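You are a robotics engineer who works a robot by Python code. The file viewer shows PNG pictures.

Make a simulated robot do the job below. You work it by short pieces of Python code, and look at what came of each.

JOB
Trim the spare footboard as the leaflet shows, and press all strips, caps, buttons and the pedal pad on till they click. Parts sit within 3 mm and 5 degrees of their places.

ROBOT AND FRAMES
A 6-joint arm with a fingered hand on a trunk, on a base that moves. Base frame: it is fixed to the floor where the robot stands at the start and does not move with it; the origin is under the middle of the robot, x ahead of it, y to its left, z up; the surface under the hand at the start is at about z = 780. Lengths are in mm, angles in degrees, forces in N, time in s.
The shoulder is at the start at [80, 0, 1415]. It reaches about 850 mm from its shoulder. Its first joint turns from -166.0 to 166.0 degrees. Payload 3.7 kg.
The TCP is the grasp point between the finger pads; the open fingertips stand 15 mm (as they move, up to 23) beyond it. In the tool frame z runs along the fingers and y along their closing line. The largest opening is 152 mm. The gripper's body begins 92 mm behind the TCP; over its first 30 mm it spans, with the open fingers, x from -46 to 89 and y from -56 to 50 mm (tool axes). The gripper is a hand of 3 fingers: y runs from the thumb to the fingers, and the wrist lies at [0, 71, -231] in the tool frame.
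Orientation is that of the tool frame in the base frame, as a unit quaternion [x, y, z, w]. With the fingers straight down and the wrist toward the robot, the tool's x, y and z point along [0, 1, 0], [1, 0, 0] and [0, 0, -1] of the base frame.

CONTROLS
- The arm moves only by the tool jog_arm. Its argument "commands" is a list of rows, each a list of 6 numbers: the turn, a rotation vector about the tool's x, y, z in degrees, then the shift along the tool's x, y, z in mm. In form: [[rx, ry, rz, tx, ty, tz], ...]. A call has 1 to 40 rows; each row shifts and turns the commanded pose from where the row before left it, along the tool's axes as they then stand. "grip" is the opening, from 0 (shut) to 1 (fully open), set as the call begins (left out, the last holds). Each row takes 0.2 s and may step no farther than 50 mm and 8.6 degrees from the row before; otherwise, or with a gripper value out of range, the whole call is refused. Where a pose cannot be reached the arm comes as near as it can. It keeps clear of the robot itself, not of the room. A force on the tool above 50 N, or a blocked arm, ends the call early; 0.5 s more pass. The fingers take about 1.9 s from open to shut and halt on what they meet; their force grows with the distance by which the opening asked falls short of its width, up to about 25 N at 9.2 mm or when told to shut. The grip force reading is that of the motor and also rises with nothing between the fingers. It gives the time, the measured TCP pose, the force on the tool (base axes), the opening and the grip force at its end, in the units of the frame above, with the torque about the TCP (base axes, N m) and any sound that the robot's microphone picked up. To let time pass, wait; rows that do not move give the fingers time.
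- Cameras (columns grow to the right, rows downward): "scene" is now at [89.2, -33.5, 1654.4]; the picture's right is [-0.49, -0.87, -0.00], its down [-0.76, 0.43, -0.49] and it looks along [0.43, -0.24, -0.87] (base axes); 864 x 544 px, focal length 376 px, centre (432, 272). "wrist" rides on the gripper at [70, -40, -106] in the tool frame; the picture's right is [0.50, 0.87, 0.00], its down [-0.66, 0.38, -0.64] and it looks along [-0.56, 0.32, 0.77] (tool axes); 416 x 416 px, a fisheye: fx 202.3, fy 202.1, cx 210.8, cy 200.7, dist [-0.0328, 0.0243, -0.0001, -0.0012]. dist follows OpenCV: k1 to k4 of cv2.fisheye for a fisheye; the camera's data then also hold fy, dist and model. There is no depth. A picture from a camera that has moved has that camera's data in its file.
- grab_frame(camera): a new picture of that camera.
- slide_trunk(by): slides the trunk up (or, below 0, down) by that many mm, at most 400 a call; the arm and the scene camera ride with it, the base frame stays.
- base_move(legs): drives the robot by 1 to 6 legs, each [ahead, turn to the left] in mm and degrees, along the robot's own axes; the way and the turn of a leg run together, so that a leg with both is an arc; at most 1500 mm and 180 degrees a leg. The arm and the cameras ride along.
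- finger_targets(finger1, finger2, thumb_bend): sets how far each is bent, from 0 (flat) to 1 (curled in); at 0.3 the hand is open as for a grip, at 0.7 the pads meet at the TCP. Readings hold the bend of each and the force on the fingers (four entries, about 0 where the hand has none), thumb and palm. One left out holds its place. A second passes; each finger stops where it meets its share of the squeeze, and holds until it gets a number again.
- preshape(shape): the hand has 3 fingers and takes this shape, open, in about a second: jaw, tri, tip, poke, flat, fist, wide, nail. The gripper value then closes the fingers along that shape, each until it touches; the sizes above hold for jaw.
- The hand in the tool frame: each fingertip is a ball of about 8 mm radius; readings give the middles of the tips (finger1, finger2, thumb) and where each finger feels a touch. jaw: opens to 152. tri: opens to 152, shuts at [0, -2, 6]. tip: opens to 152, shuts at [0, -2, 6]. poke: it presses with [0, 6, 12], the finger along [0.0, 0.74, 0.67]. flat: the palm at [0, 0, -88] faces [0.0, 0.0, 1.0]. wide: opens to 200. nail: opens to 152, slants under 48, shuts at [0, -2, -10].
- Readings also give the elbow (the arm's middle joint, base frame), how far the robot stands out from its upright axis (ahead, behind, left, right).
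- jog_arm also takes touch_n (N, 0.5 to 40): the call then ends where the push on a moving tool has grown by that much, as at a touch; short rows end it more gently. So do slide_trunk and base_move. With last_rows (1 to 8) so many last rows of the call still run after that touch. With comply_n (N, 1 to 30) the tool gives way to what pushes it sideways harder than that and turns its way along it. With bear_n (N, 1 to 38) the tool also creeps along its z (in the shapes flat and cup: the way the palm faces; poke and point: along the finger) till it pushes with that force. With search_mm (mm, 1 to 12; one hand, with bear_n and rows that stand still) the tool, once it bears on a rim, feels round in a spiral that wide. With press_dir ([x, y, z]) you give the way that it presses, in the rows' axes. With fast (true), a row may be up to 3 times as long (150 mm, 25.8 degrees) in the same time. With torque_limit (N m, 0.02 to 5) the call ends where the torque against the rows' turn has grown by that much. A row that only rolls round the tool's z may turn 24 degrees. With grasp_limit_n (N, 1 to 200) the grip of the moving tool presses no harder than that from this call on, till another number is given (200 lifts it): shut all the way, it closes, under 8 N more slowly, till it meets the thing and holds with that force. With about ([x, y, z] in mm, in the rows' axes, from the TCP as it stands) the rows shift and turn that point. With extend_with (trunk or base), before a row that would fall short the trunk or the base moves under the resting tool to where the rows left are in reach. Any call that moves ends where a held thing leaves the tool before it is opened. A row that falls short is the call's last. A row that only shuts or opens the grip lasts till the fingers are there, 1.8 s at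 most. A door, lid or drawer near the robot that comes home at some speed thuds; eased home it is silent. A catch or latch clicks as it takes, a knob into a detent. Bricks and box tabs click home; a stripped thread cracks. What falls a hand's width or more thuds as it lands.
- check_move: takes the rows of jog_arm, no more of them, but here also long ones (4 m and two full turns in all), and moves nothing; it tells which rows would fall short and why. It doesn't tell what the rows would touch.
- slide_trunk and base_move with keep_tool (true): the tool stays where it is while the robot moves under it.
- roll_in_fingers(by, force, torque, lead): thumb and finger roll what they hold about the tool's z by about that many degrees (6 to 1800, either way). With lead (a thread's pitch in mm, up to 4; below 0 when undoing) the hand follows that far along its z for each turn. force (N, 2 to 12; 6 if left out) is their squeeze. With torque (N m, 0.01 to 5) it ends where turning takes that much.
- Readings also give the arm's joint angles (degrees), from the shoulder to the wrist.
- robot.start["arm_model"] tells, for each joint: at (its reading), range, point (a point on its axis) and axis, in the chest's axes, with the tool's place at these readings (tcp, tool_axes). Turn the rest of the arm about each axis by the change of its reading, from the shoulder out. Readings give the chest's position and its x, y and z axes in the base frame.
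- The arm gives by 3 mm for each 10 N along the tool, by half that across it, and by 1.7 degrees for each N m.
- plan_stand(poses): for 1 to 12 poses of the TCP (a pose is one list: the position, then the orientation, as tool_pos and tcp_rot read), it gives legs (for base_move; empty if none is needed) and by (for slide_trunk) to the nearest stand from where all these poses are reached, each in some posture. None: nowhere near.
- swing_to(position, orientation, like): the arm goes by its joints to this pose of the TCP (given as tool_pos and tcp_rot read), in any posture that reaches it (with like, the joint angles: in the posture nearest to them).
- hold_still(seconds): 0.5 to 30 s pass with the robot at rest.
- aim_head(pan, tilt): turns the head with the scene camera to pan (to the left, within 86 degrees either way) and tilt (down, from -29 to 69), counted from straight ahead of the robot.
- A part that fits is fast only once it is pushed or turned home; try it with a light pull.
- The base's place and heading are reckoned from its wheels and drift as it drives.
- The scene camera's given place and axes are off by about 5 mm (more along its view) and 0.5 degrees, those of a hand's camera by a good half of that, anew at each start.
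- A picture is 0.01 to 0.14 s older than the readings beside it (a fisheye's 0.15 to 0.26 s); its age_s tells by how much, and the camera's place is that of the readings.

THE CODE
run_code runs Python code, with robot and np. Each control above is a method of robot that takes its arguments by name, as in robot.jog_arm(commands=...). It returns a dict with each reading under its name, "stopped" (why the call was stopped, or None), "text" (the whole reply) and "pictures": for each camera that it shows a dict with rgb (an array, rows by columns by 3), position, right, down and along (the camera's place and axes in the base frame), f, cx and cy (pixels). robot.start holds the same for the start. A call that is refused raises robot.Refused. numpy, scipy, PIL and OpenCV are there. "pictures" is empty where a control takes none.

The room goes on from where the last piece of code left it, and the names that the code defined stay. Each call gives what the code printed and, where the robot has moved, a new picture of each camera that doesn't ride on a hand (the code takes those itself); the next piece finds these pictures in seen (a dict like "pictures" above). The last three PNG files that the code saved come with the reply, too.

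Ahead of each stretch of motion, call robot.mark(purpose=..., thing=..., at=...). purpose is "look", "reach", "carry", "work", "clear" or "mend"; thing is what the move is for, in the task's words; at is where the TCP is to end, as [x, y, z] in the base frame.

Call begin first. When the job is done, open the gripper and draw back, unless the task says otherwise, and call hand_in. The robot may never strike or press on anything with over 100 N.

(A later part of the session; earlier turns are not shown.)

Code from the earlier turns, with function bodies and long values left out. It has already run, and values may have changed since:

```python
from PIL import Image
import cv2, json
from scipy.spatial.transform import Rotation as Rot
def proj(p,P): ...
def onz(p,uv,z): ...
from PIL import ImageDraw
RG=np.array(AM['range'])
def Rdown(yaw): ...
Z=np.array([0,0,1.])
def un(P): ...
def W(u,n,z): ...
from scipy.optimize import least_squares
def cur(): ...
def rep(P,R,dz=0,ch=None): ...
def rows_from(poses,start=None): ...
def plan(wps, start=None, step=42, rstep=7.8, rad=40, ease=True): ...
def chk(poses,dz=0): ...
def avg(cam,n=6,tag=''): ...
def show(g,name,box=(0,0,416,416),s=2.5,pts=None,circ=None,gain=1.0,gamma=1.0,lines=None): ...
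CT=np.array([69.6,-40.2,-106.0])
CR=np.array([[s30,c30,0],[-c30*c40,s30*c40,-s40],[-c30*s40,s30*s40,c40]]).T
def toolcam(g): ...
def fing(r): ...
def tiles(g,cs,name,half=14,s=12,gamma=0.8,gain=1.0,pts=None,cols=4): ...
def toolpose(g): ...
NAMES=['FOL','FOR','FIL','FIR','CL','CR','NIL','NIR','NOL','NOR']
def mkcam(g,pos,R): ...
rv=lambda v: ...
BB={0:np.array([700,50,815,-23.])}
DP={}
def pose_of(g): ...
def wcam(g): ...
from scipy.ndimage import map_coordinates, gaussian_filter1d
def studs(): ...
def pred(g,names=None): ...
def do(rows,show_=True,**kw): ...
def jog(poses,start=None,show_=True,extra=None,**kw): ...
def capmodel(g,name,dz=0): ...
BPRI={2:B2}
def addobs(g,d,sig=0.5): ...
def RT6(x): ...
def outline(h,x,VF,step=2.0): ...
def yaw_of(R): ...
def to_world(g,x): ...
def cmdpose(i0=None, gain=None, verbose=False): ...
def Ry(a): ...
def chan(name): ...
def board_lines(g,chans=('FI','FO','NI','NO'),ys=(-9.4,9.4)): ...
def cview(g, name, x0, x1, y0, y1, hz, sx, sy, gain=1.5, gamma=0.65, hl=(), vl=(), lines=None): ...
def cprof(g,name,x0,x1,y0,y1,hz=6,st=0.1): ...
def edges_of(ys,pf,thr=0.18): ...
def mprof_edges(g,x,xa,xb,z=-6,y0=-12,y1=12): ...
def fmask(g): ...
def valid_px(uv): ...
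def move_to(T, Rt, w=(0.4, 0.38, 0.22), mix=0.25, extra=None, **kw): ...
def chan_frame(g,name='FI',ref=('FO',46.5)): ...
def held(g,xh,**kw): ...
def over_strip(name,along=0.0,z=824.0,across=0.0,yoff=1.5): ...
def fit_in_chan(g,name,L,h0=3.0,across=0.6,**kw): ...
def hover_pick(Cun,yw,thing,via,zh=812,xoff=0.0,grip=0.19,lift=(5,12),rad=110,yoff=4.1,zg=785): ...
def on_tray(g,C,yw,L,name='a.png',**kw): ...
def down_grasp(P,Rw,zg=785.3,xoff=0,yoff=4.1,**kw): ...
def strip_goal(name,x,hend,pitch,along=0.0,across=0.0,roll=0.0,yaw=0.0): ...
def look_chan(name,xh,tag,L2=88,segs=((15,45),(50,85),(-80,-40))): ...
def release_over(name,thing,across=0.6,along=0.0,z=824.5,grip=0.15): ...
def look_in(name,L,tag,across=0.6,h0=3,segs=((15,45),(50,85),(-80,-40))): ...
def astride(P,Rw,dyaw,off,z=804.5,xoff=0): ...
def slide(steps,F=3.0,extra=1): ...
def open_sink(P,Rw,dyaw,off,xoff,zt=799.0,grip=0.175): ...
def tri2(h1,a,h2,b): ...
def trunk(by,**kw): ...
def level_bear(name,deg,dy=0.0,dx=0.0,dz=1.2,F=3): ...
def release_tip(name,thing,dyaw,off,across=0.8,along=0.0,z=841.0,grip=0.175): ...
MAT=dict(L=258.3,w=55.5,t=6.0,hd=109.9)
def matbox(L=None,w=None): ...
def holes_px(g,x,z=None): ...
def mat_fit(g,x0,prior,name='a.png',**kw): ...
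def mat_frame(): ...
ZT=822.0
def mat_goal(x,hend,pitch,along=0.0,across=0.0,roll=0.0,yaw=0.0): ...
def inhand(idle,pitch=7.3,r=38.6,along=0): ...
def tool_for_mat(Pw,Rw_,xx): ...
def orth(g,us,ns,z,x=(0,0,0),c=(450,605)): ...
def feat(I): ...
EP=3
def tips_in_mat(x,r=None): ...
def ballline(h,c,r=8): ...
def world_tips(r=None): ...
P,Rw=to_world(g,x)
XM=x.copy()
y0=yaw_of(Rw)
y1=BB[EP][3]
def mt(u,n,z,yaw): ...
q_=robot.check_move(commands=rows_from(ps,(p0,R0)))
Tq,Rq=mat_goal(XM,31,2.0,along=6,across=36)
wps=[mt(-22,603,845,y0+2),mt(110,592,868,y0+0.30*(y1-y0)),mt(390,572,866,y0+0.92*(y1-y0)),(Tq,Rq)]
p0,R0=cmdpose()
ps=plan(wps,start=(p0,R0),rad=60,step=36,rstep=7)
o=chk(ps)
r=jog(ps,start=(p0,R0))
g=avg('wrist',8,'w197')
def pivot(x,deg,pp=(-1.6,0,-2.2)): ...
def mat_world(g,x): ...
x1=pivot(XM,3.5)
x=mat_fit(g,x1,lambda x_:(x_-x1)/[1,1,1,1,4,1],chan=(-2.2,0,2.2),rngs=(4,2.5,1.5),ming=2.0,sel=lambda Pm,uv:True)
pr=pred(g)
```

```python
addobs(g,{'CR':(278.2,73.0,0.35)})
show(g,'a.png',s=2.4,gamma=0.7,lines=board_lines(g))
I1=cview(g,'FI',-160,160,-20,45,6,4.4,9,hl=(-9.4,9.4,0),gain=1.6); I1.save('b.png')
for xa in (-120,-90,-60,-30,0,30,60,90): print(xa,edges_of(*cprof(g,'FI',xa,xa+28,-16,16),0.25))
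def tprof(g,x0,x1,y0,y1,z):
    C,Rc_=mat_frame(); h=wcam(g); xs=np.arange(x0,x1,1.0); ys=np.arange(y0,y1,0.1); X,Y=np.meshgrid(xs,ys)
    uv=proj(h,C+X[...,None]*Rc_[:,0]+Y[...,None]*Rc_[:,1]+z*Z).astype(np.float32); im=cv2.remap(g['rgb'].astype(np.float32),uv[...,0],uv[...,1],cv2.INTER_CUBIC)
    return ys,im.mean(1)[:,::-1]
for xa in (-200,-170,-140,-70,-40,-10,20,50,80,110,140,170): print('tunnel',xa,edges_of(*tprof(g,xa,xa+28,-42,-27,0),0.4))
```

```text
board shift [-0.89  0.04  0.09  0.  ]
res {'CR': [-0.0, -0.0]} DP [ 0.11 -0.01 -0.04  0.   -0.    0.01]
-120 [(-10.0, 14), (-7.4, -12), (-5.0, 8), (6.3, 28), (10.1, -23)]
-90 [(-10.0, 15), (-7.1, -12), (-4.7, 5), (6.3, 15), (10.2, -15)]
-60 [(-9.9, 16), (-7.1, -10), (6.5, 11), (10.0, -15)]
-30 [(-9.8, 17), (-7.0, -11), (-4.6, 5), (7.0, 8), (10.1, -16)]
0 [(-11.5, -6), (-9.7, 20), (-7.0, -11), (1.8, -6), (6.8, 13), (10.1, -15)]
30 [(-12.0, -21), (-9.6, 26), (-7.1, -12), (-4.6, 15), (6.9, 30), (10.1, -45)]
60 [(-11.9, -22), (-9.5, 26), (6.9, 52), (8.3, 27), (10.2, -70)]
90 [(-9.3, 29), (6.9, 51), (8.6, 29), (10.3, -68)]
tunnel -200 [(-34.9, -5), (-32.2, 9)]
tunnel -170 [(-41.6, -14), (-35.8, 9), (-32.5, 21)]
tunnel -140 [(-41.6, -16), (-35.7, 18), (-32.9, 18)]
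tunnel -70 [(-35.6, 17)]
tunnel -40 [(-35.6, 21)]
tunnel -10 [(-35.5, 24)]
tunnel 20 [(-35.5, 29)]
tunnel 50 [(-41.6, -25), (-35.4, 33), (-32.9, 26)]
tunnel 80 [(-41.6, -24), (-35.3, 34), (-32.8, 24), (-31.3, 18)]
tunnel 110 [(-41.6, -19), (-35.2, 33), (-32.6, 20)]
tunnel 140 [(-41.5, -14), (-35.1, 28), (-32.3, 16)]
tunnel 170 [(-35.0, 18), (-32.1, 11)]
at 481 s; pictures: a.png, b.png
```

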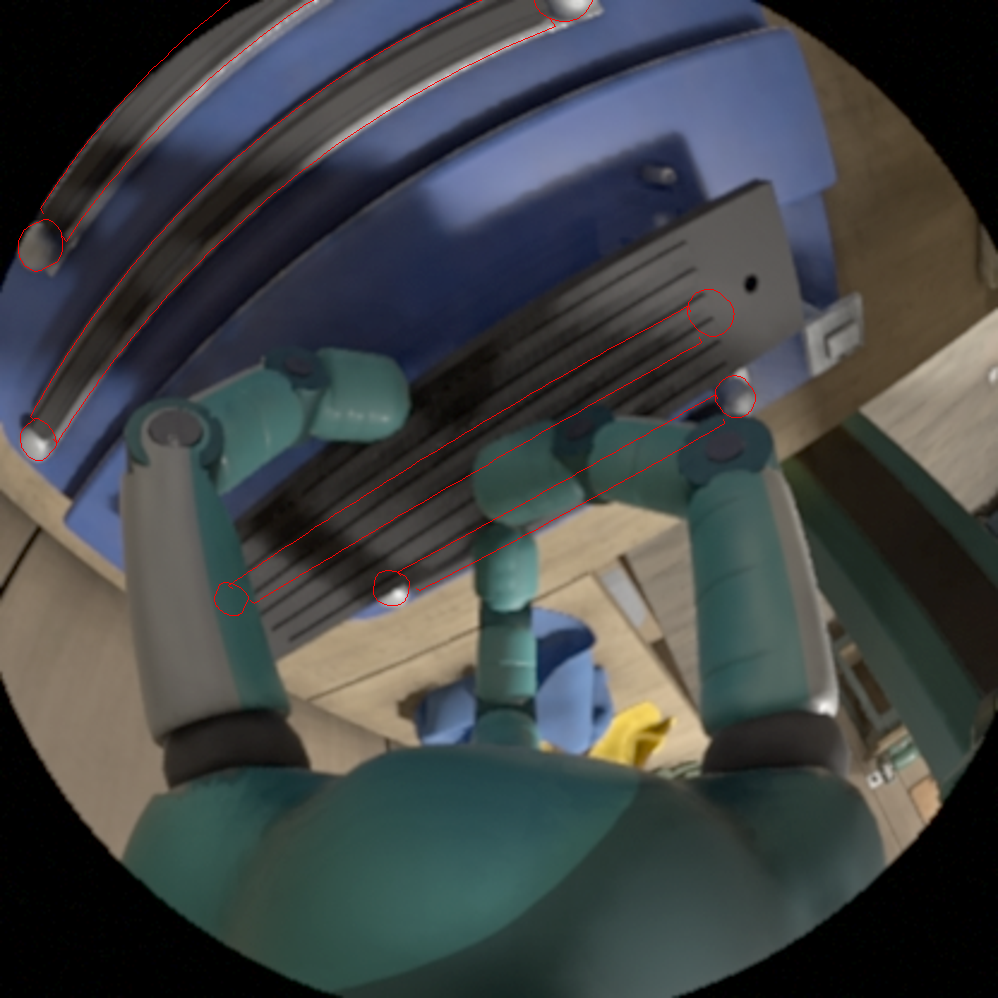

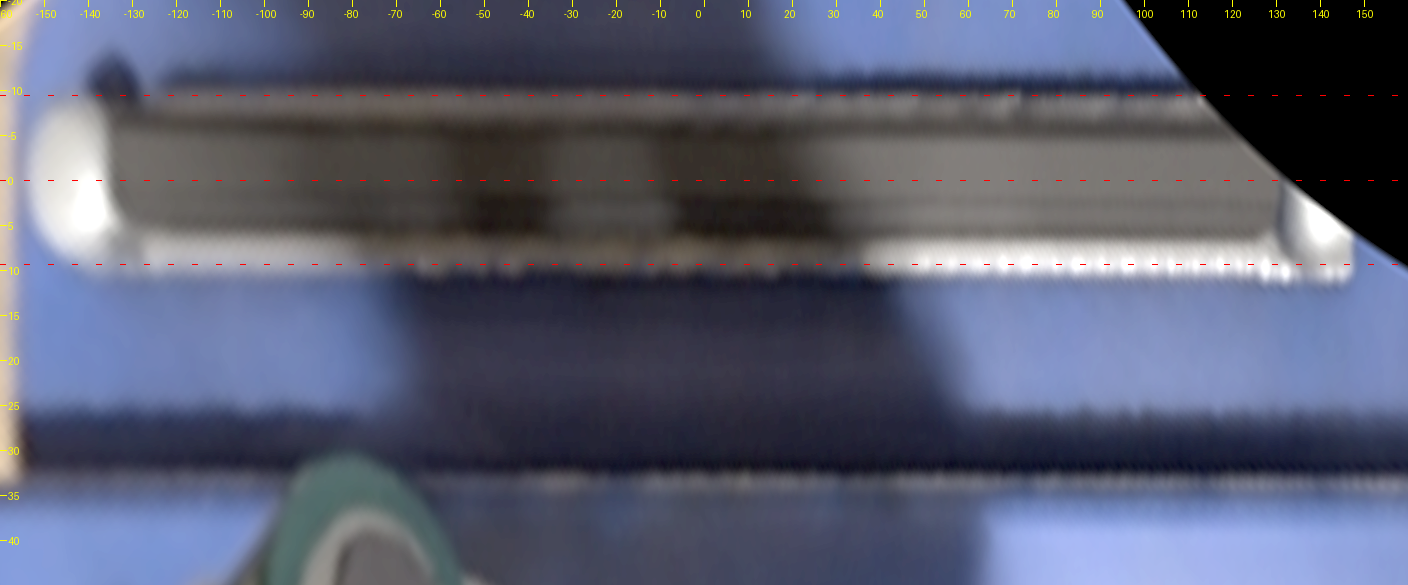

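```python
# turn the board model by -0.12 deg about CR
c0=studs()['CR'].copy(); BB[EP]=BB[EP]+[0,0,0,-0.12]; d=c0-studs()['CR']; BB[EP]=BB[EP]+np.r_[d,0]; BPRI[EP]=BB[EP].copy()
def seg_meas(g,s,rng=3.0):
    C,Rc_=mat_frame(); h=wcam(g); a,b=np.array(s['a'],float),np.array(s['b'],float); d=(b-a)/np.linalg.norm(b-a); nv=np.array([-d[1],d[0],0]) 
    ts=np.linspace(0,1,int(np.linalg.norm(b-a))+1); ss=np.arange(-rng-1.5,rng+1.5,0.1)
    Q=a+ts[None,:,None]*(b-a)+ss[:,None,None]*nv; P=C+(Q*[1,1,-1])@Rc_.T; uv=proj(h,P)
    if not valid_px(uv.reshape(-1,2)).all(): return None
    im=np.sqrt(g['rgb'].astype(np.float32))@np.array(s['ch'],np.float32); pf=map_coordinates(im,[uv[...,1],uv[...,0]],order=3).mean(1)
    gr=np.gradient(gaussian_filter1d(pf,3))*10*s['sg']; k=gr[15:-15].argmax()+15; w_=np.clip(gr[k-12:k+13]-0.6*gr[k],0,None); return ss[k-12:k+13]@w_/w_.sum(),gr[k],nv
def seg_scan(g,a,b,ch,rng=12):
    for sg in (1,-1): print(sg,np.round(seg_meas(g,dict(a=a,b=b,ch=ch,sg=sg),rng)[:2],2),end=' ')
    print()
C,Rc_=mat_frame(); h=wcam(g)
xs=np.arange(-260,260,1/2.8); ys=np.arange(-110,110,1/2.8); X,Y=np.meshgrid(xs,ys); uv=proj(h,C+X[...,None]*Rc_[:,0]+Y[...,None]*Rc_[:,1]).astype(np.float32)
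I=Image.fromarray((255*(cv2.remap(g['rgb'],uv[...,0],uv[...,1],cv2.INTER_CUBIC)/255.)**0.7).astype(np.uint8)); d=ImageDraw.Draw(I)
for x_ in range(-260,260,20): d.line([((x_+260)*2.8,0),((x_+260)*2.8,8)],fill=(255,255,0)); d.text(((x_+260)*2.8-8,10),str(x_),fill=(255,255,0))
I.save('a.png')
XM=x.copy()
for pit in (4.9,3,1.5,0):
    for he in (21,0):
        T_,R_=mat_goal(XM,he,pit); print(pit,he,rep(T_,R_))
print(RG)
```

```text
4.9 21 [-54, 45, 65, -14, -80, -167] e0.0 elb [249, 381] z1048
4.9 0 [-54, 44, 62, -14, -76, -166] e0.0 elb [247, 379] z1044
3 21 [-54, 46, 61, -16, -79, -167] e0.0 elb [254, 382] z1053
3 0 [-54, 45, 58, -16, -75, -166] e0.0 elb [253, 381] z1050
1.5 21 [-55, 47, 59, -17, -79, -167] e0.0 elb [259, 383] z1058
1.5 0 [-55, 46, 55, -17, -75, -165] e0.0 elb [257, 382] z1056
0 21 [-55, 48, 56, -18, -78, -166] e0.0 elb [263, 384] z1063
0 0 [-55, 48, 52, -18, -74, -165] e0.0 elb [262, 383] z1062
[[-164.  164.]
 [ -66.  124.]
 [   0.    0.]
 [   2.  147.]
 [-164.  164.]
 [-115.   55.]
 [-172.  172.]]
at 481 s; pictures: a.png
```

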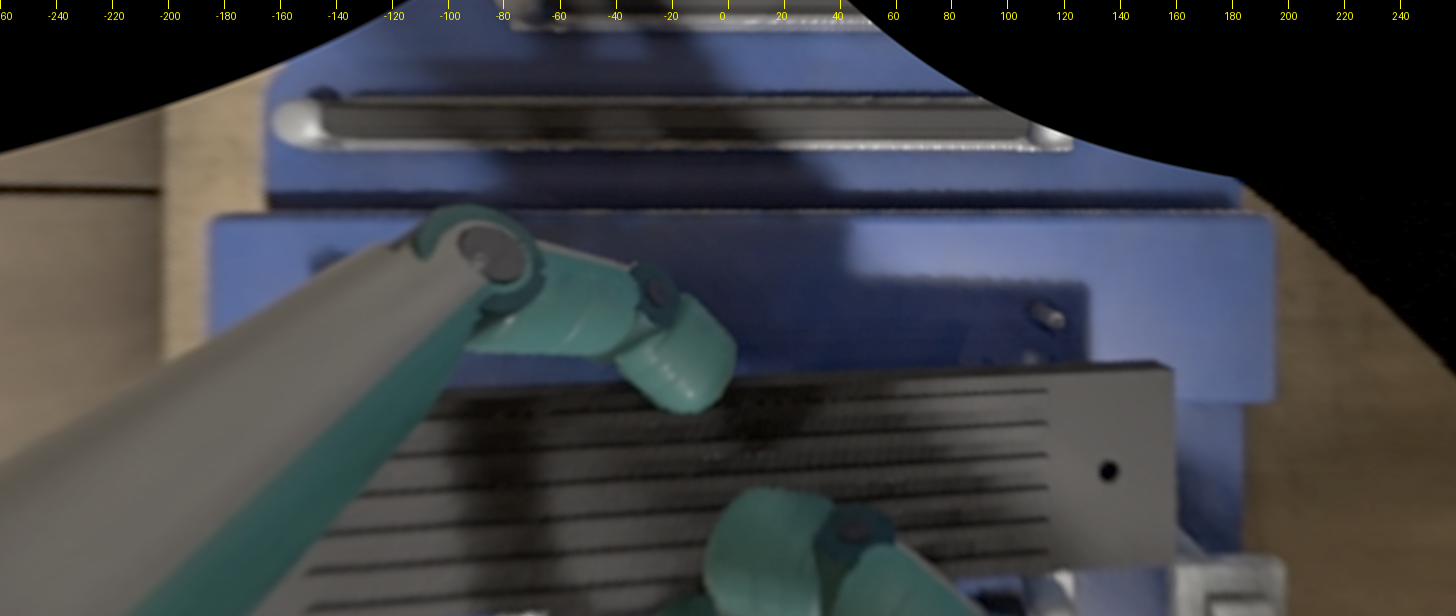

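```python
gref=g; BR=(-1,0,1); LU=(0.33,0.33,0.33)
Cf,_=chan('FI'); ofi=(Rc_.T@(Cf-C))*[1,1,-1]; print(ofi)
SEGS=[]
for xa in (-170,-140,-60,-20,20,60,100,140): SEGS.append(dict(a=(xa,-35.4,0),b=(xa+35,-35.4,0),ch=LU,sg=1))
for xa in (-110,-70,-30,10,50): 
    SEGS.append(dict(a=(xa,ofi[1]+10.1,ofi[2]+6),b=(xa+35,ofi[1]+10.1,ofi[2]+6),ch=BR,sg=1)); SEGS.append(dict(a=(xa,ofi[1]-9.8,ofi[2]+6),b=(xa+35,ofi[1]-9.8,ofi[2]+6),ch=BR,sg=-1))
for ya in (-28,-8,10): SEGS.append(dict(a=(195,ya,0),b=(195,ya+18,0),ch=BR,sg=1))
for ya in (-28,-12): SEGS.append(dict(a=(-185,ya,0),b=(-185,ya+15,0),ch=BR,sg=-1))
for s_ in SEGS:
    m=seg_meas(gref,s_); 
    if m is None: s_['bad']=True; continue
    s_['a']=np.array(s_['a'])+m[2]*m[0]; s_['b']=np.array(s_['b'])+m[2]*m[0]; s_['g']=m[1]; print(np.round(s_['a'],1),round(m[0],2),round(m[1],2),end=' | ')
def seg_loc(g,skip=(),verbose=True):
    C,Rc_=mat_frame(); M=[]; h0=wcam(g); fm=fmask(g)
    for i,s_ in enumerate(SEGS):
        if s_.get('bad') or i in skip: continue
        m=seg_meas(g,s_)
        if m is None or m[1]<0.3*s_['g'] or abs(m[0])>2.9: continue
        mid=(s_['a']+s_['b'])/2; uvs=proj(h0,C+(np.array([s_['a'],mid,s_['b']])*[1,1,-1])@Rc_.T)
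        if any(fm[int(v),int(u)] for u,v in uvs): continue
        M.append((i,proj(h0,C+Rc_@((mid+m[2]*m[0])*[1,1,-1])),mid,m[2]))
    p,R=toolpose(g)
    def res(x):
        R_=rv(x[3:])@R; h=mkcam(g,p+x[:3]+R_@CT,R_@CR); return np.array([((Rc_.T@(onz(h,uv,ZT+mid[2])-C))*[1,1,-1]-mid)@nv for i,uv,mid,nv in M])
    s=least_squares(lambda x:np.r_[res(x)/0.25,x[:3]/1.0,x[3:]/0.15],np.zeros(6),loss='soft_l1'); DP[g['id']]=s.x
    if verbose: print('DP',s.x.round(2),'res',{m[0]:round(v,1) for m,v in zip(M,res(s.x))})
xn=pivot(XM,0.9)
Tq,Rq=mat_goal(xn,22.0,1.6)
pc,Rc=cmdpose(); p,R=cur(); v=np.degrees(Rot.from_matrix(Rq@Rc.T).as_rotvec()); d=Tq-pc; print(d.round(1),v.round(2))
poses=[(pc+np.r_[d[:2]*a,d[2]*b],rv(b*v)@Rc) for a,b in ((0.25,0.15),(0.62,0.45),(0.9,0.8),(1,1))]
r=do(rows_from(poses,start=(pc,Rc))); fing(r)
def look_mat(tag,x1,pri=(1,1,1,1,4,1),skip=()):
    g=avg('wrist',8,tag); seg_loc(g,skip)
    x=mat_fit(g,x1,lambda x_:(x_-x1)/np.array(pri),chan=(-2.2,0,2.2),rngs=(4,2.5,1.5),ming=2.0); tips_in_mat(x); mat_world(g,x); return g,x
g,x=look_mat('w198',xn)
```

```text
[-20.08521048 -68.08669332 -14.31959417]
[-170.   -35.5    0. ] -0.11 0.92 | [-140.   -35.4    0. ] -0.02 1.57 | [-60.  -35.4   0. ] -0.04 2.09 | [-20.  -35.5   0. ] -0.1 2.61 | [ 20.  -35.5   0. ] -0.12 2.87 | [ 60.  -35.5   0. ] -0.12 3.08 | [100.  -35.5   0. ] -0.11 2.9 | [140.  -35.4   0. ] -0.03 2.28 | [-110.   -57.5   -8.3] 0.49 0.78 | [-110.   -78.4   -8.3] -0.49 0.6 | [-70.  -57.5  -8.3] 0.44 0.64 | [-70.  -78.2  -8.3] -0.32 0.51 | [-30.  -57.5  -8.3] 0.45 0.64 | [-30.  -77.9  -8.3] -0.05 0.66 | [ 10.  -57.2  -8.3] 0.83 0.96 | [ 10.  -78.2  -8.3] -0.3 1.19 | [ 50.  -57.1  -8.3] 0.85 1.12 | [195.5  -8.    0. ] -0.51 0.94 | [195.9  10.    0. ] -0.87 0.91 | [-185.3  -28.     0. ] 0.31 0.82 |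 [-185.5  -12.     0. ] 0.5 0.78 | [35.3 -7.  -8.8] [-3.94  1.34 -0.31]
t 482.4 pos [725.2, 168.1, 863.8] un [436.7 602.9] yaw 7.30 z [-0.1541 -0.2024 -0.9671] F [-0.2, -0.1, -1.7] T [-0.04, 0.03, -0.01] w 40.1 gf 9.4 stop None {'touch': [None, [-33.6, 14.1, 8.5], [-5.2, -34.1, 4.7]], "joints allow a turn about the tool's z of": [50.0, 0.0]}
   tips [[0.9, 0.2, -15.5], [-32.9, 18.9, -0.4], [0.1, -37.1, -4.1]] ff [0.0, 8.6, 0.0, 0.0, 8.4, 0.0] bend [0.79, 0.56, 0.44]
code324:10: RuntimeWarning: invalid value encountered in scalar divide
  gr=np.gradient(gaussian_filter1d(pf,3))*10*s['sg']; k=gr[15:-15].argmax()+15; w_=np.clip(gr[k-12:k+13]-0.6*gr[k],0,None); return ss[k-12:k+13]@w_/w_.sum(),gr[k],nv
DP [-0.65  1.03  0.02  0.01  0.05 -0.17] res {0: np.float64(2.1), 9: np.float64(-0.2), 11: np.float64(-0.1), 12: np.float64(0.2), 13: np.float64(-0.2), 14: np.float64(-0.2), 15: np.float64(0.2), 16: np.float64(-0.0), 19: np.float64(-0.1), 20: np.float64(0.1), 21: np.float64(-0.0)}
fit [-17.72 -10.56  10.04   3.49 -14.4   29.44] n 97 (ends 3) med -0.01 mad 0.21
tips in mat [[14.5, -1.6, -30.0], [-1.4, 32.4, -12.4], [-1.1, -32.7, -12.3]] r [np.float64(0.9), np.float64(37.9), np.float64(37.1)] touch [None, [-2.0, 29.2, -2.8], [-2.0, -26.9, -3.4]]
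right hole (along,across,height) [-0.7  3.2 26.6] left [-0.7  3.6 27.5] pitch 0.2 roll -0.5 yaw 0.12
at 482 s; pictures: scene, a.png
```

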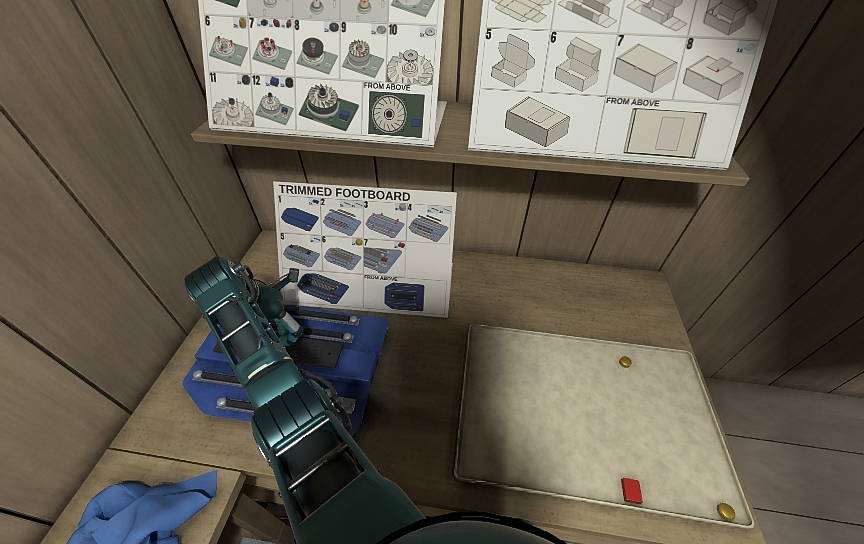

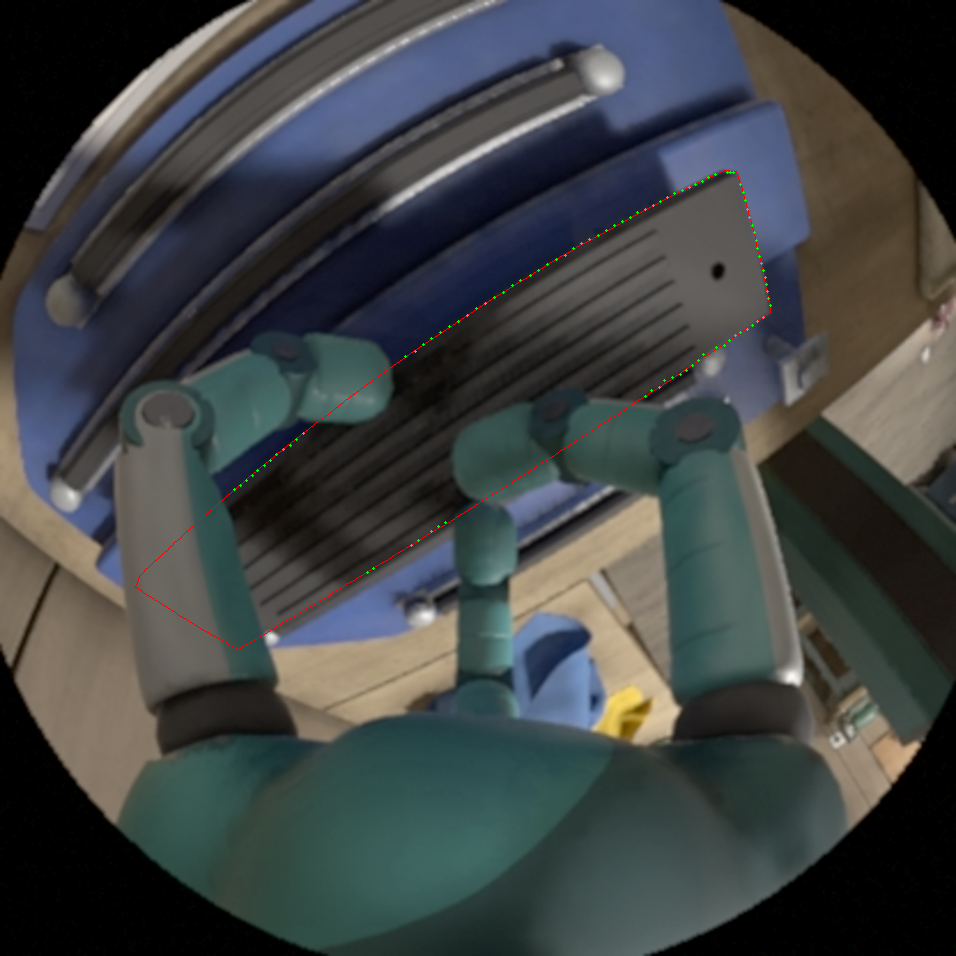

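```python
for i,s_ in enumerate(SEGS):
    if s_.get('bad'): continue
    m=seg_meas(g,s_); print(i,np.round(s_['a'][:2]),None if m is None else np.round(m[:2],2),end=' | ')
print()
show(g,'a.png',s=2.4,gamma=0.7,lines=board_lines(g))
pr=pred(g); nm=['FIR','FOL','FIL','NOL','NIR','NIL']
tiles(g,[pr[n] for n in nm],'c.png',half=16,s=10,cols=3,gamma=0.7,pts=[capmodel(g,n) for n in nm])
pc,Rc=cmdpose(); p,R=cur(); print('cmd',un(pc).round(1),pc[2].round(1),'act',un(p).round(1),p[2],'goal',un(Tq).round(1),Tq[2].round(1))
for xa in (-40,-10,20,50,80,110,140,160): print('tunnel',xa,edges_of(*tprof(g,xa,xa+28,-46,-27,0),0.4))
for xa in (-120,-90,-60,-30,0,30,60,90): print(xa,edges_of(*cprof(g,'FI',xa,xa+28,-16,16),0.25))
```

```text
0 [-170.  -36.] [-2.92  0.53] | 1 [-140.  -35.] [0.82 0.03] | 2 [-60. -35.] [2.62 0.16] | 3 [-20. -36.] [-2.02  1.19] | 4 [ 20. -36.] [-2.02  2.04] | 5 [ 60. -36.] [-1.85  1.93] | 6 [100. -36.] [-1.77  2.06] | 7 [140. -35.] [-1.65  1.72] | 8 [-110.  -57.] [  nan -0.03] | 9 [-110.  -78.] [-0.16  0.5 ] | 10 [-70. -58.] [0.19 0.4 ] | 11 [-70. -78.] [-0.12  0.57] | 12 [-30. -58.] [0.17 0.68] | 13 [-30. -78.] [-0.21  0.6 ] | 14 [ 10. -57.] [-0.16  0.73] | 15 [ 10. -78.] [0.17 0.89] | 16 [ 50. -57.] [-0.03  0.8 ] | 19 [196.  -8.] [-0.09  0.8 ] | 20 [196.  10.] [0.11 0.78] | 21 [-185.  -28.] [-0.1   0.67] | 22 [-186.  -12.] [1.75 0.05] | 
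cmd [437.  603.6] 861.6 act [436.7 602.9] 863.8 goal [437.1 603.8] 861.0
tunnel -40 [(-41.7, 2), (-38.5, -1), (-36.5, 2), (-35.6, 2), (-34.6, 2), (-33.0, 2), (-28.1, 2)]
tunnel -10 [(-37.3, 13)]
tunnel 20 [(-37.3, 17)]
tunnel 50 [(-37.2, 17)]
tunnel 80 [(-37.1, 15)]
tunnel 110 [(-45.1, -21), (-37.1, 20), (-32.8, 11)]
tunnel 140 [(-44.8, -13), (-36.9, 18), (-32.4, 16)]
tunnel 160 [(-44.7, -7), (-36.7, 12), (-32.4, 14)]
-120 [(-14.0, -13), (-9.9, 19), (-6.7, -13), (-3.3, 11), (6.6, 28), (9.6, -29)]
-90 [(-9.9, 19), (-6.3, -10), (-2.7, 8), (2.1, 9), (13.5, 5), (15.3, 5)]
-60 [(-9.8, 22), (-6.3, -9), (6.6, 7), (8.5, 6)]
-30 [(-9.6, 23), (-7.7, -7), (-5.9, -10), (6.5, 12), (10.2, -19), (14.9, 7)]
0 [(-9.5, 25), (-7.5, -7), (-6.0, -9), (6.8, 12), (10.1, -19)]
30 [(-9.4, 28), (-5.9, -12), (7.1, 26), (10.2, -35)]
60 [(-9.3, 34), (-5.8, -24), (7.2, 79), (10.3, -92)]
90 [(-9.2, 33), (7.4, 75), (10.4, -89)]
at 482 s; pictures: a.png, c.png
```

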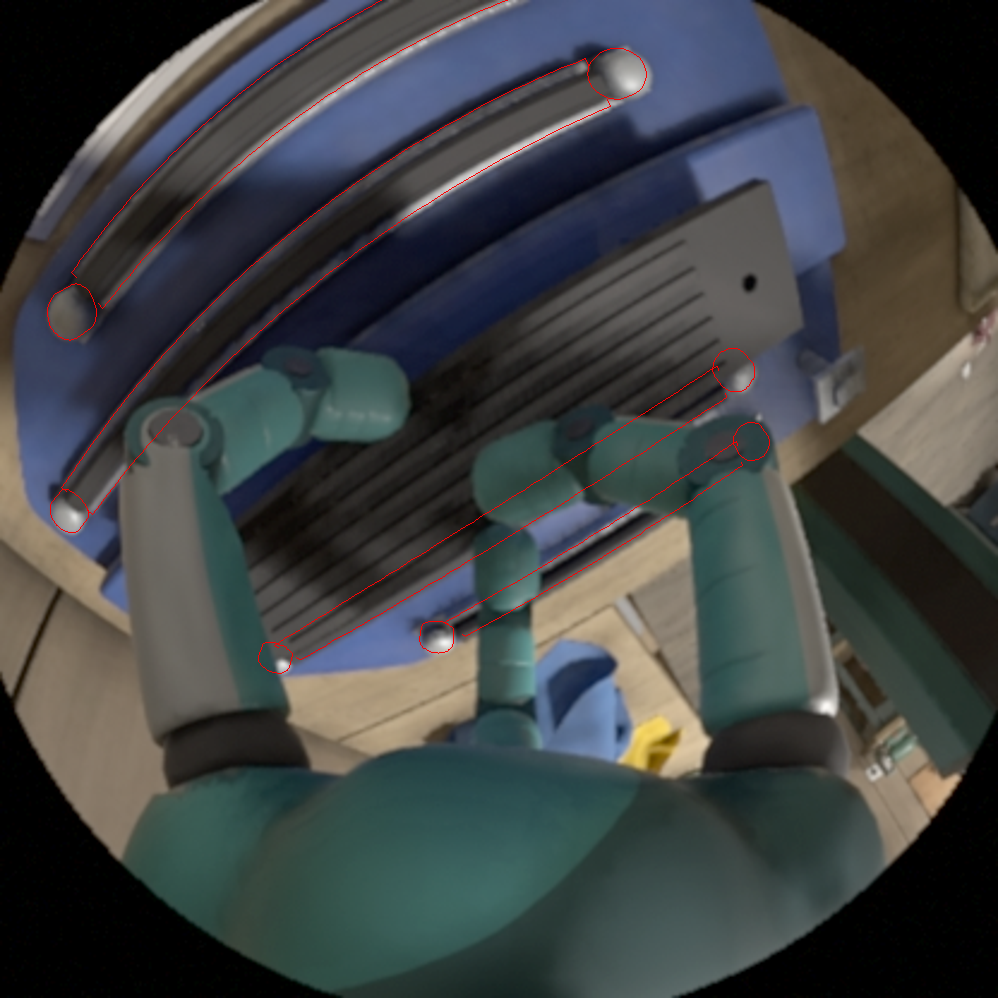

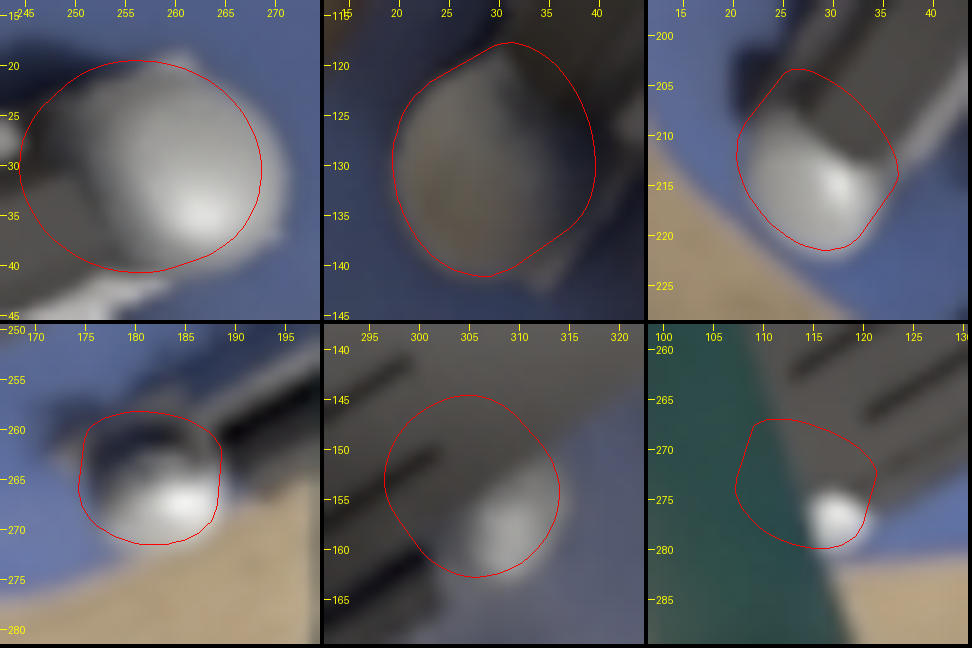

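```python
for i in range(8): SEGS[i]['bad']=True
seg_loc(g); mat_world(g,x); XM=x.copy()
def mat_step(g,x,hend,pitch,keep=0.6,w=(0.45,0.38,0.17),lat=(0.6,0.95,1.0),along=0,across=0,yaw=0,**kw):
    # keep = share of the present (true - commanded) error that is taken to persist
    Tq,Rq=mat_goal(x,hend,pitch,along=along,across=across,yaw=yaw); pt,Rt=pose_of(g); pc,Rc=cmdpose()
    p0=pc+keep*(pt-pc); R0=rv(keep*np.degrees(Rot.from_matrix(Rt@Rc.T).as_rotvec()))@Rc
    v=np.degrees(Rot.from_matrix(Rq@R0.T).as_rotvec()); d=Tq-p0; print('true-cmd',un(pt-pc).round(1),(pt-pc)[2].round(1),'step un',un(d).round(1),d[2].round(1),v.round(2))
    poses=[(p0+np.r_[d[:2]*a,d[2]*b],rv(a*v)@R0) for a,b in zip(lat,np.cumsum(w))]
    r=do(rows_from(poses,start=(p0,R0)),**kw); fing(r); return r
r=mat_step(g,x,18.5,0.8)
g,x=look_mat('w199',XM)
```

```text
DP [-0.76  0.84  0.01  0.04  0.01 -0.07] res {9: np.float64(0.0), 11: np.float64(0.0), 12: np.float64(0.2), 13: np.float64(-0.2), 14: np.float64(-0.2), 15: np.float64(0.1), 16: np.float64(-0.1), 19: np.float64(-0.1), 20: np.float64(0.1), 21: np.float64(-0.0)}
right hole (along,across,height) [-0.5  3.  26.5] left [-0.5  3.9 27.6] pitch 0.3 roll -0.5 yaw 0.23
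true-cmd [ 0.3 -3. ] 2.2 step un [-0.4  2.1] -6.3 [ 0.26 -0.51 -0.21]
t 483.4 pos [727.8, 169.5, 857.9] un [439.  604.7] yaw 7.31 z [-0.1408 -0.1958 -0.9705] F [0.0, -0.5, -1.5] T [-0.04, 0.01, 0.02] w 40.1 gf 9.3 stop None {'touch': [None, [-34.3, 13.5, 7.5], [-4.6, -33.5, 4.9]], "joints allow a turn about the tool's z of": [50.0, 0.0]}
   tips [[0.9, 0.2, -15.5], [-32.9, 18.9, -0.4], [0.1, -37.1, -4.1]] ff [0.0, 8.5, 0.1, 0.1, 8.4, 0.0] bend [0.79, 0.56, 0.44]
DP [-0.2  -0.66 -0.62 -0.09  0.05 -0.12] res {9: np.float64(0.1), 11: np.float64(-0.0), 12: np.float64(0.2), 13: np.float64(-0.1), 14: np.float64(-0.2), 15: np.float64(0.3), 16: np.float64(-0.2), 19: np.float64(-0.2), 20: np.float64(0.2), 21: np.float64(0.0)}
fit [-17.05 -10.29   9.12   2.59 -15.35  29.64] n 114 (ends 3) med -0.09 mad 0.27
tips in mat [[13.5, -1.1, -29.2], [-1.9, 32.8, -10.8], [-1.9, -32.3, -11.7]] r [np.float64(0.9), np.float64(37.9), np.float64(37.1)] touch [None, [-3.5, 29.1, -2.0], [-1.8, -26.5, -2.7]]
right hole (along,across,height) [-0.4 -0.3 18. ] left [-0.3 -0.6 24.4] pitch 1.7 roll -0.8 yaw -0.06
at 483 s; pictures: scene, a.png
```

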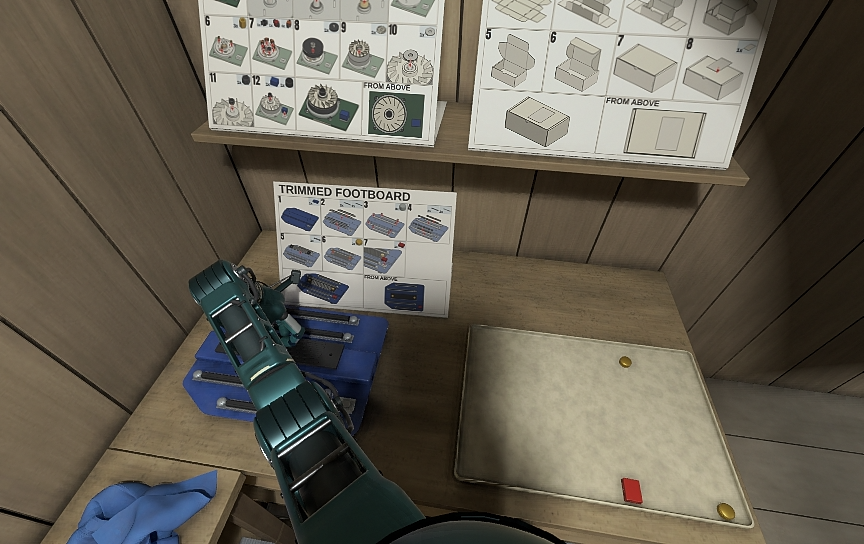

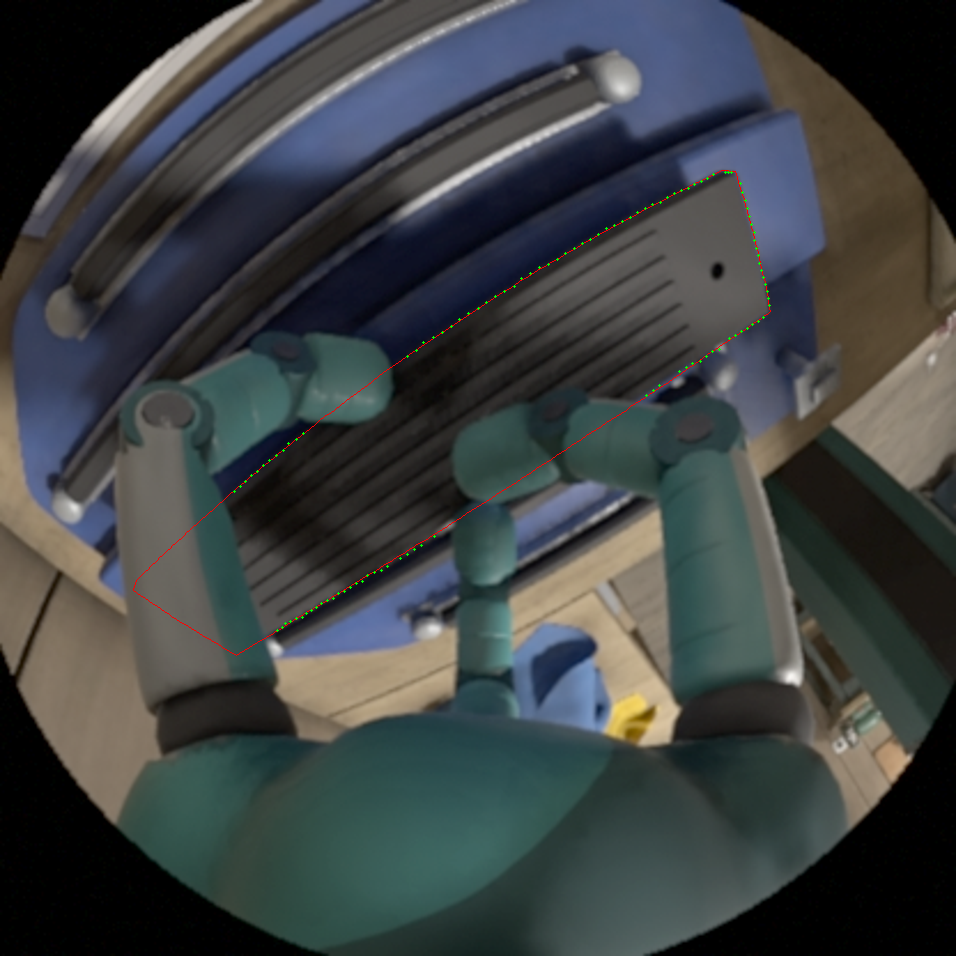

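```python
p,R=cur(); dn=R.T@(-Z); pc,Rc=cmdpose(); pt,_=pose_of(g); print('true-cmd',un(pt-pc).round(1),(pt-pc)[2].round(1))
r=do([np.r_[0,0,0,dn*k] for k in (2,2.5,2.5,2.5)],touch_n=2.5); fing(r)
xa=(x+XM)/2
g,x=look_mat('w200',xa)
tiles(g,holes_px(g,x)[:1],'c.png',half=14,s=14,gamma=0.7)
```

```text
true-cmd [ 0.5 -1.3] 0.9
t 484.6 pos [727.7, 167.4, 848.7] un [437.1 605.4] yaw 7.31 z [-0.1408 -0.1958 -0.9705] F [0.9, 0.5, -1.3] T [-0.03, 0.03, -0.01] w 40.1 gf 8.9 stop None {'touch': [None, [-33.1, 14.3, 9.3], [-4.7, -33.2, 5.9]], "joints allow a turn about the tool's z of": [40.0, 0.0]}
   tips [[0.9, 0.2, -15.5], [-32.9, 18.9, -0.4], [0.1, -37.1, -4.1]] ff [0.0, 8.8, 0.0, 0.0, 8.5, 0.0] bend [0.79, 0.55, 0.44]
DP [-1.18  0.13  0.18 -0.03  0.02 -0.14] res {9: np.float64(0.1), 11: np.float64(0.0), 13: np.float64(-0.0), 14: np.float64(-0.3), 15: np.float64(0.4), 16: np.float64(-0.2), 19: np.float64(-0.1), 20: np.float64(0.1), 21: np.float64(0.0)}
fit [-17.17 -10.13   9.42   2.53 -12.63  30.12] n 110 (ends 3) med -0.02 mad 0.28
tips in mat [[14.9, -1.4, -28.8], [-1.2, 32.5, -11.2], [-1.6, -32.6, -12.1]] r [np.float64(0.9), np.float64(37.9), np.float64(37.1)] touch [None, [-1.5, 29.1, -1.1], [-1.5, -26.3, -2.1]]
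right hole (along,across,height) [ 0.6  1.  15. ] left [ 0.6 -0.7 11.2] pitch -1.0 roll -0.8 yaw -0.46
at 485 s; pictures: scene, a.png, c.png
```

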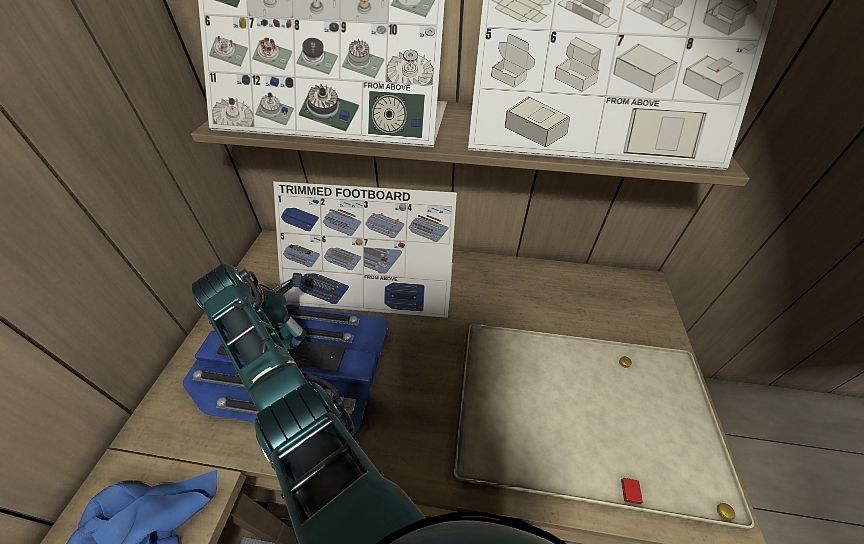

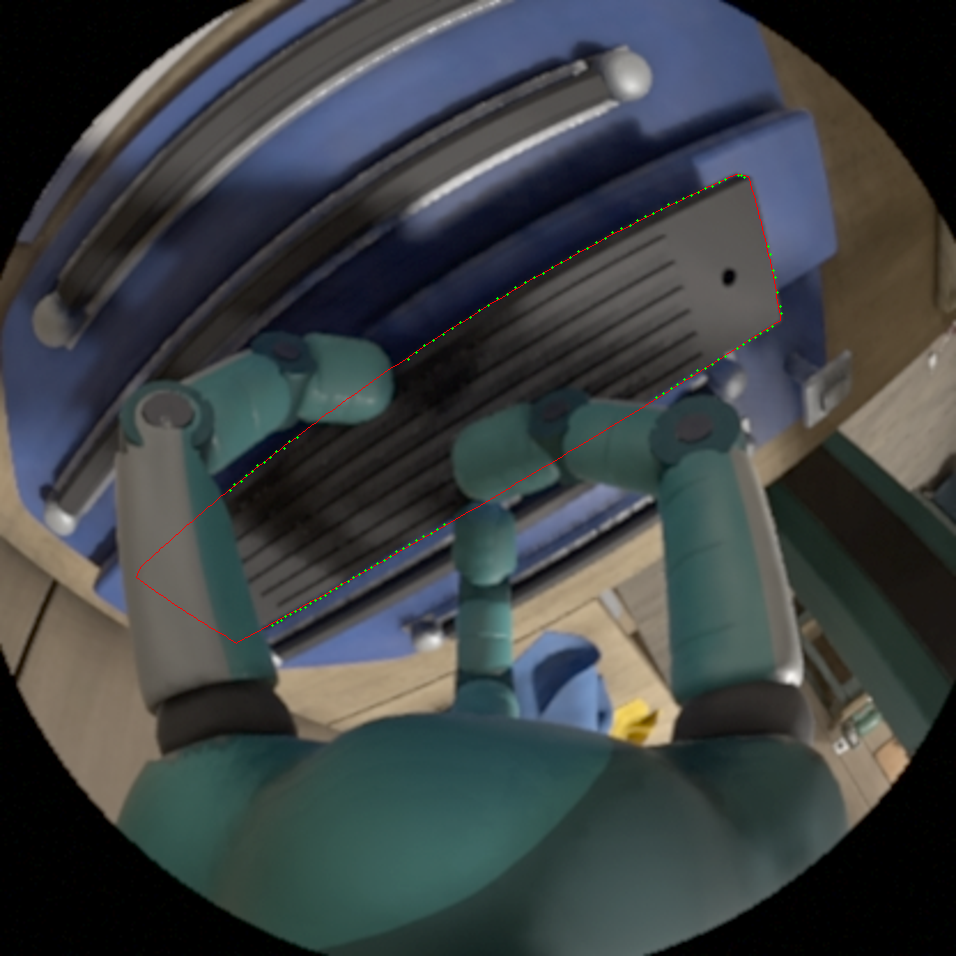

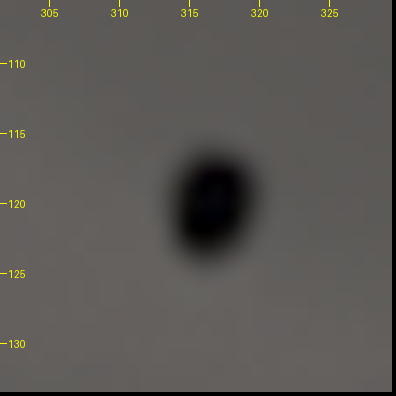

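```python
p,R=cur(); C,Rc_=mat_frame(); dn=R.T@(-Z); lat=R.T@(Rc_@np.array([-0.5,-0.7,0])); zr=R.T@Z*0.2
r=do([np.r_[zr,lat+dn*1.0],np.r_[0,0,0,dn*2.5],np.r_[0,0,0,dn*2.5],np.r_[0,0,0,dn*2]],touch_n=2.5); fing(r)
g,x=look_mat('w201',x.copy())
tiles(g,holes_px(g,x)[:1],'c.png',half=14,s=14,gamma=0.7)
```

```text
t 485.7 pos [727.9, 166.7, 846.5] un [436.5 605.9] yaw 7.31 z [-0.1408 -0.1958 -0.9705] F [-0.6, 0.4, -0.7] T [-0.02, 0.02, -0.03] w 40.1 gf 8.9 stop stopped in row 3: the force on the tool changed by as much as was asked; the commanded pose now lies on the row's line, as far along as the tool got {'touch': [None, [-33.3, 14.2, 8.0], [-5.0, -33.2, 5.2]], "joints allow a turn about the tool's z of": [40.0, 0.0], 'stopped in row 3': "the force on the tool changed by as much as was asked; the commanded pose now lies on the row's line, as far along as the tool got"}
   tips [[0.9, 0.2, -15.5], [-32.9, 18.9, -0.4], [0.1, -37.1, -4.1]] ff [0.0, 8.5, 0.1, 0.0, 8.1, 0.0] bend [0.79, 0.55, 0.48]
DP [-0.34  0.9  -0.68  0.03 -0.01 -0.14] res {9: np.float64(0.0), 11: np.float64(0.1), 13: np.float64(-0.0), 14: np.float64(-0.4), 15: np.float64(0.5), 16: np.float64(-0.2), 19: np.float64(-0.1), 20: np.float64(0.1), 21: np.float64(0.0)}
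fit [-17.45 -10.11   9.32   2.58 -15.22  29.99] n 114 (ends 3) med -0.04 mad 0.30
tips in mat [[13.8, -1.6, -29.4], [-1.5, 32.4, -11.1], [-1.9, -32.7, -11.9]] r [np.float64(0.9), np.float64(37.9), np.float64(37.1)] touch [None, [-1.9, 28.9, -2.2], [-1.8, -26.4, -2.6]]
right hole (along,across,height) [0.  0.5 6.8] left [ 0.1 -1.1 13.1] pitch 1.6 roll -0.8 yaw -0.40
at 486 s; pictures: scene, a.png, c.png
```

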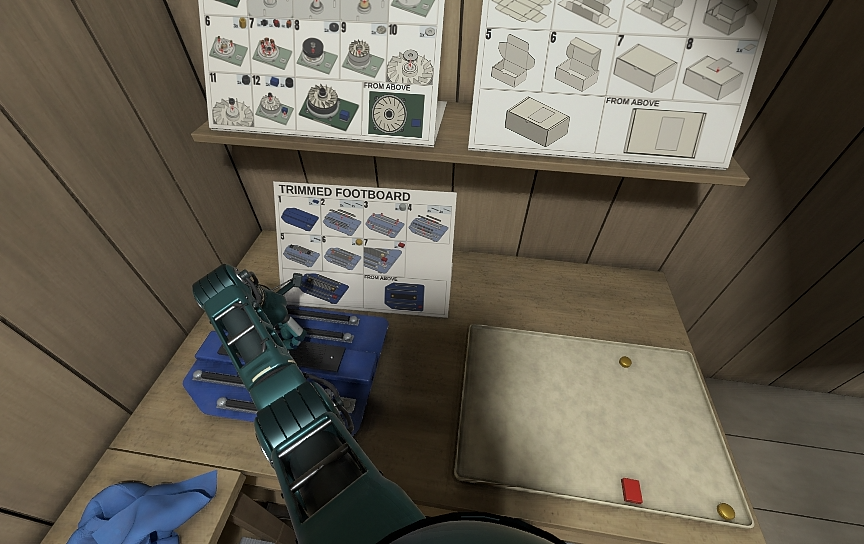

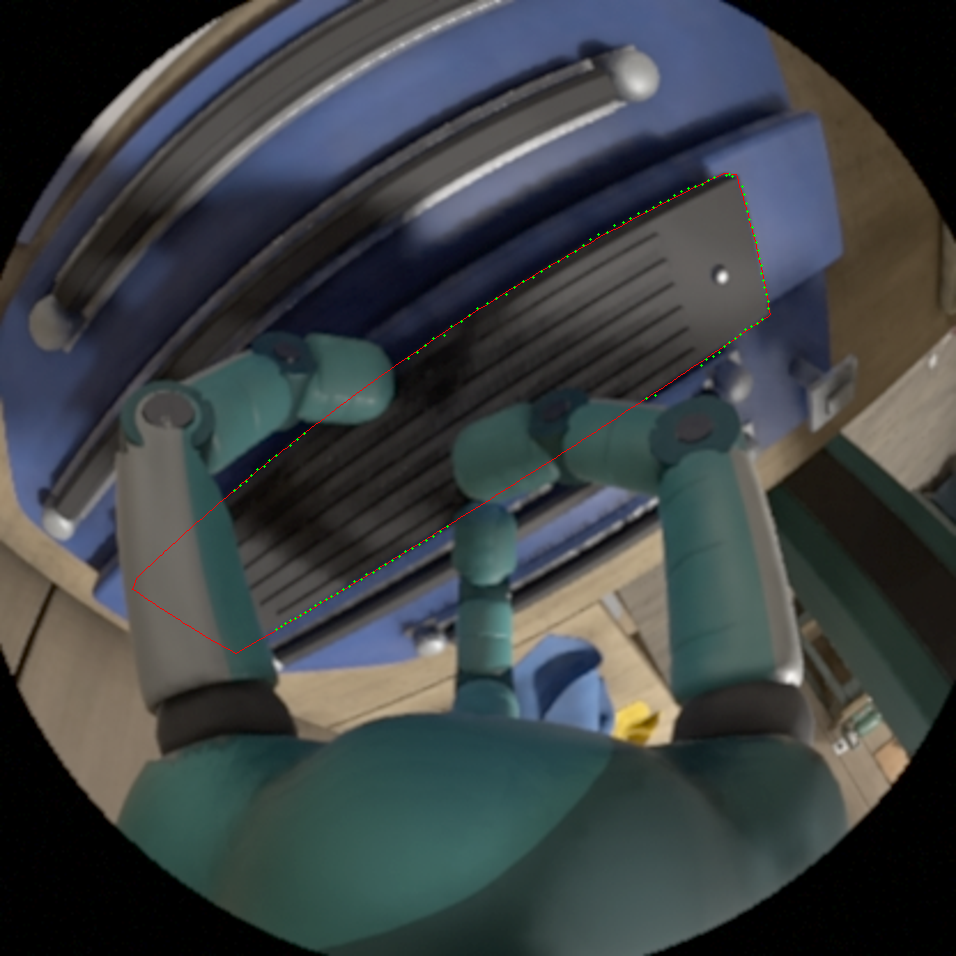

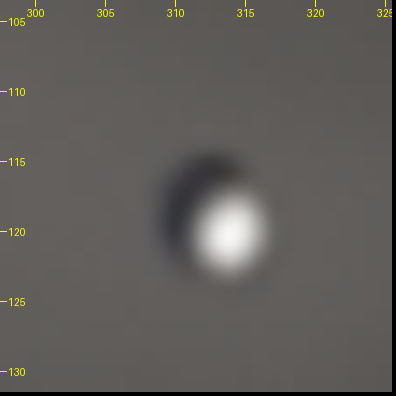

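```python
p,R=cur(); dn=R.T@(-Z); zr=R.T@Z; Rm,t=RT6(x); hr=t+Rm[:,0]*MAT['hd']
r=do([np.r_[zr*0.25,dn*0.8],np.r_[zr*0.1,dn*2.2],np.r_[0,0,0,dn*2.5],np.r_[0,0,0,dn*2.5],np.r_[0,0,0,dn*2]],touch_n=4,about=[float(v) for v in hr]); fing(r)
g,x=look_mat('w202',x.copy())
tiles(g,holes_px(g,x)[:1],'c.png',half=14,s=14,gamma=0.7)
```

```text
t 487.5 pos [729.2, 167.0, 839.3] un [437.3 607. ] yaw 7.31 z [-0.1408 -0.1958 -0.9705] F [-0.2, 0.2, 0.5] T [0.07, 0.1, 0.0] w 40.1 gf 9.1 stop stopped in row 5: the force on the tool changed by as much as was asked; the commanded pose now lies on the row's line, as far along as the tool got {'touch': [None, [-33.9, 14.1, 8.9], [-5.8, -34.1, 4.6]], "joints allow a turn about the tool's z of": [40.0, 0.0], 'stopped in row 5': "the force on the tool changed by as much as was asked; the commanded pose now lies on the row's line, as far along as the tool got"}
   tips [[0.9, 0.2, -15.5], [-32.9, 18.9, -0.4], [-0.5, -36.3, -3.2]] ff [0.1, 9.2, 0.1, 0.0, 8.1, 0.1] bend [0.79, 0.56, 0.44]
DP [-1.28  0.77 -0.4   0.01  0.01 -0.13] res {9: np.float64(0.1), 13: np.float64(-0.0), 14: np.float64(-0.2), 15: np.float64(0.4), 16: np.float64(-0.2), 19: np.float64(-0.2), 20: np.float64(0.1), 21: np.float64(0.0)}
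fit [-16.67 -10.91   9.21   1.91 -14.24  30.49] n 100 (ends 3) med -0.18 mad 0.28
tips in mat [[14.1, -0.3, -29.1], [-1.3, 33.6, -10.7], [-2.0, -30.5, -11.3]] r [np.float64(0.9), np.float64(37.9), np.float64(36.3)] touch [None, [-2.2, 30.3, -0.8], [-3.5, -25.6, -3.0]]
right hole (along,across,height) [0.5 0.4 1.9] left [ 0.6 -2.9  4.4] pitch 0.7 roll -1.3 yaw -0.84
at 487 s; pictures: scene, a.png, c.png
```

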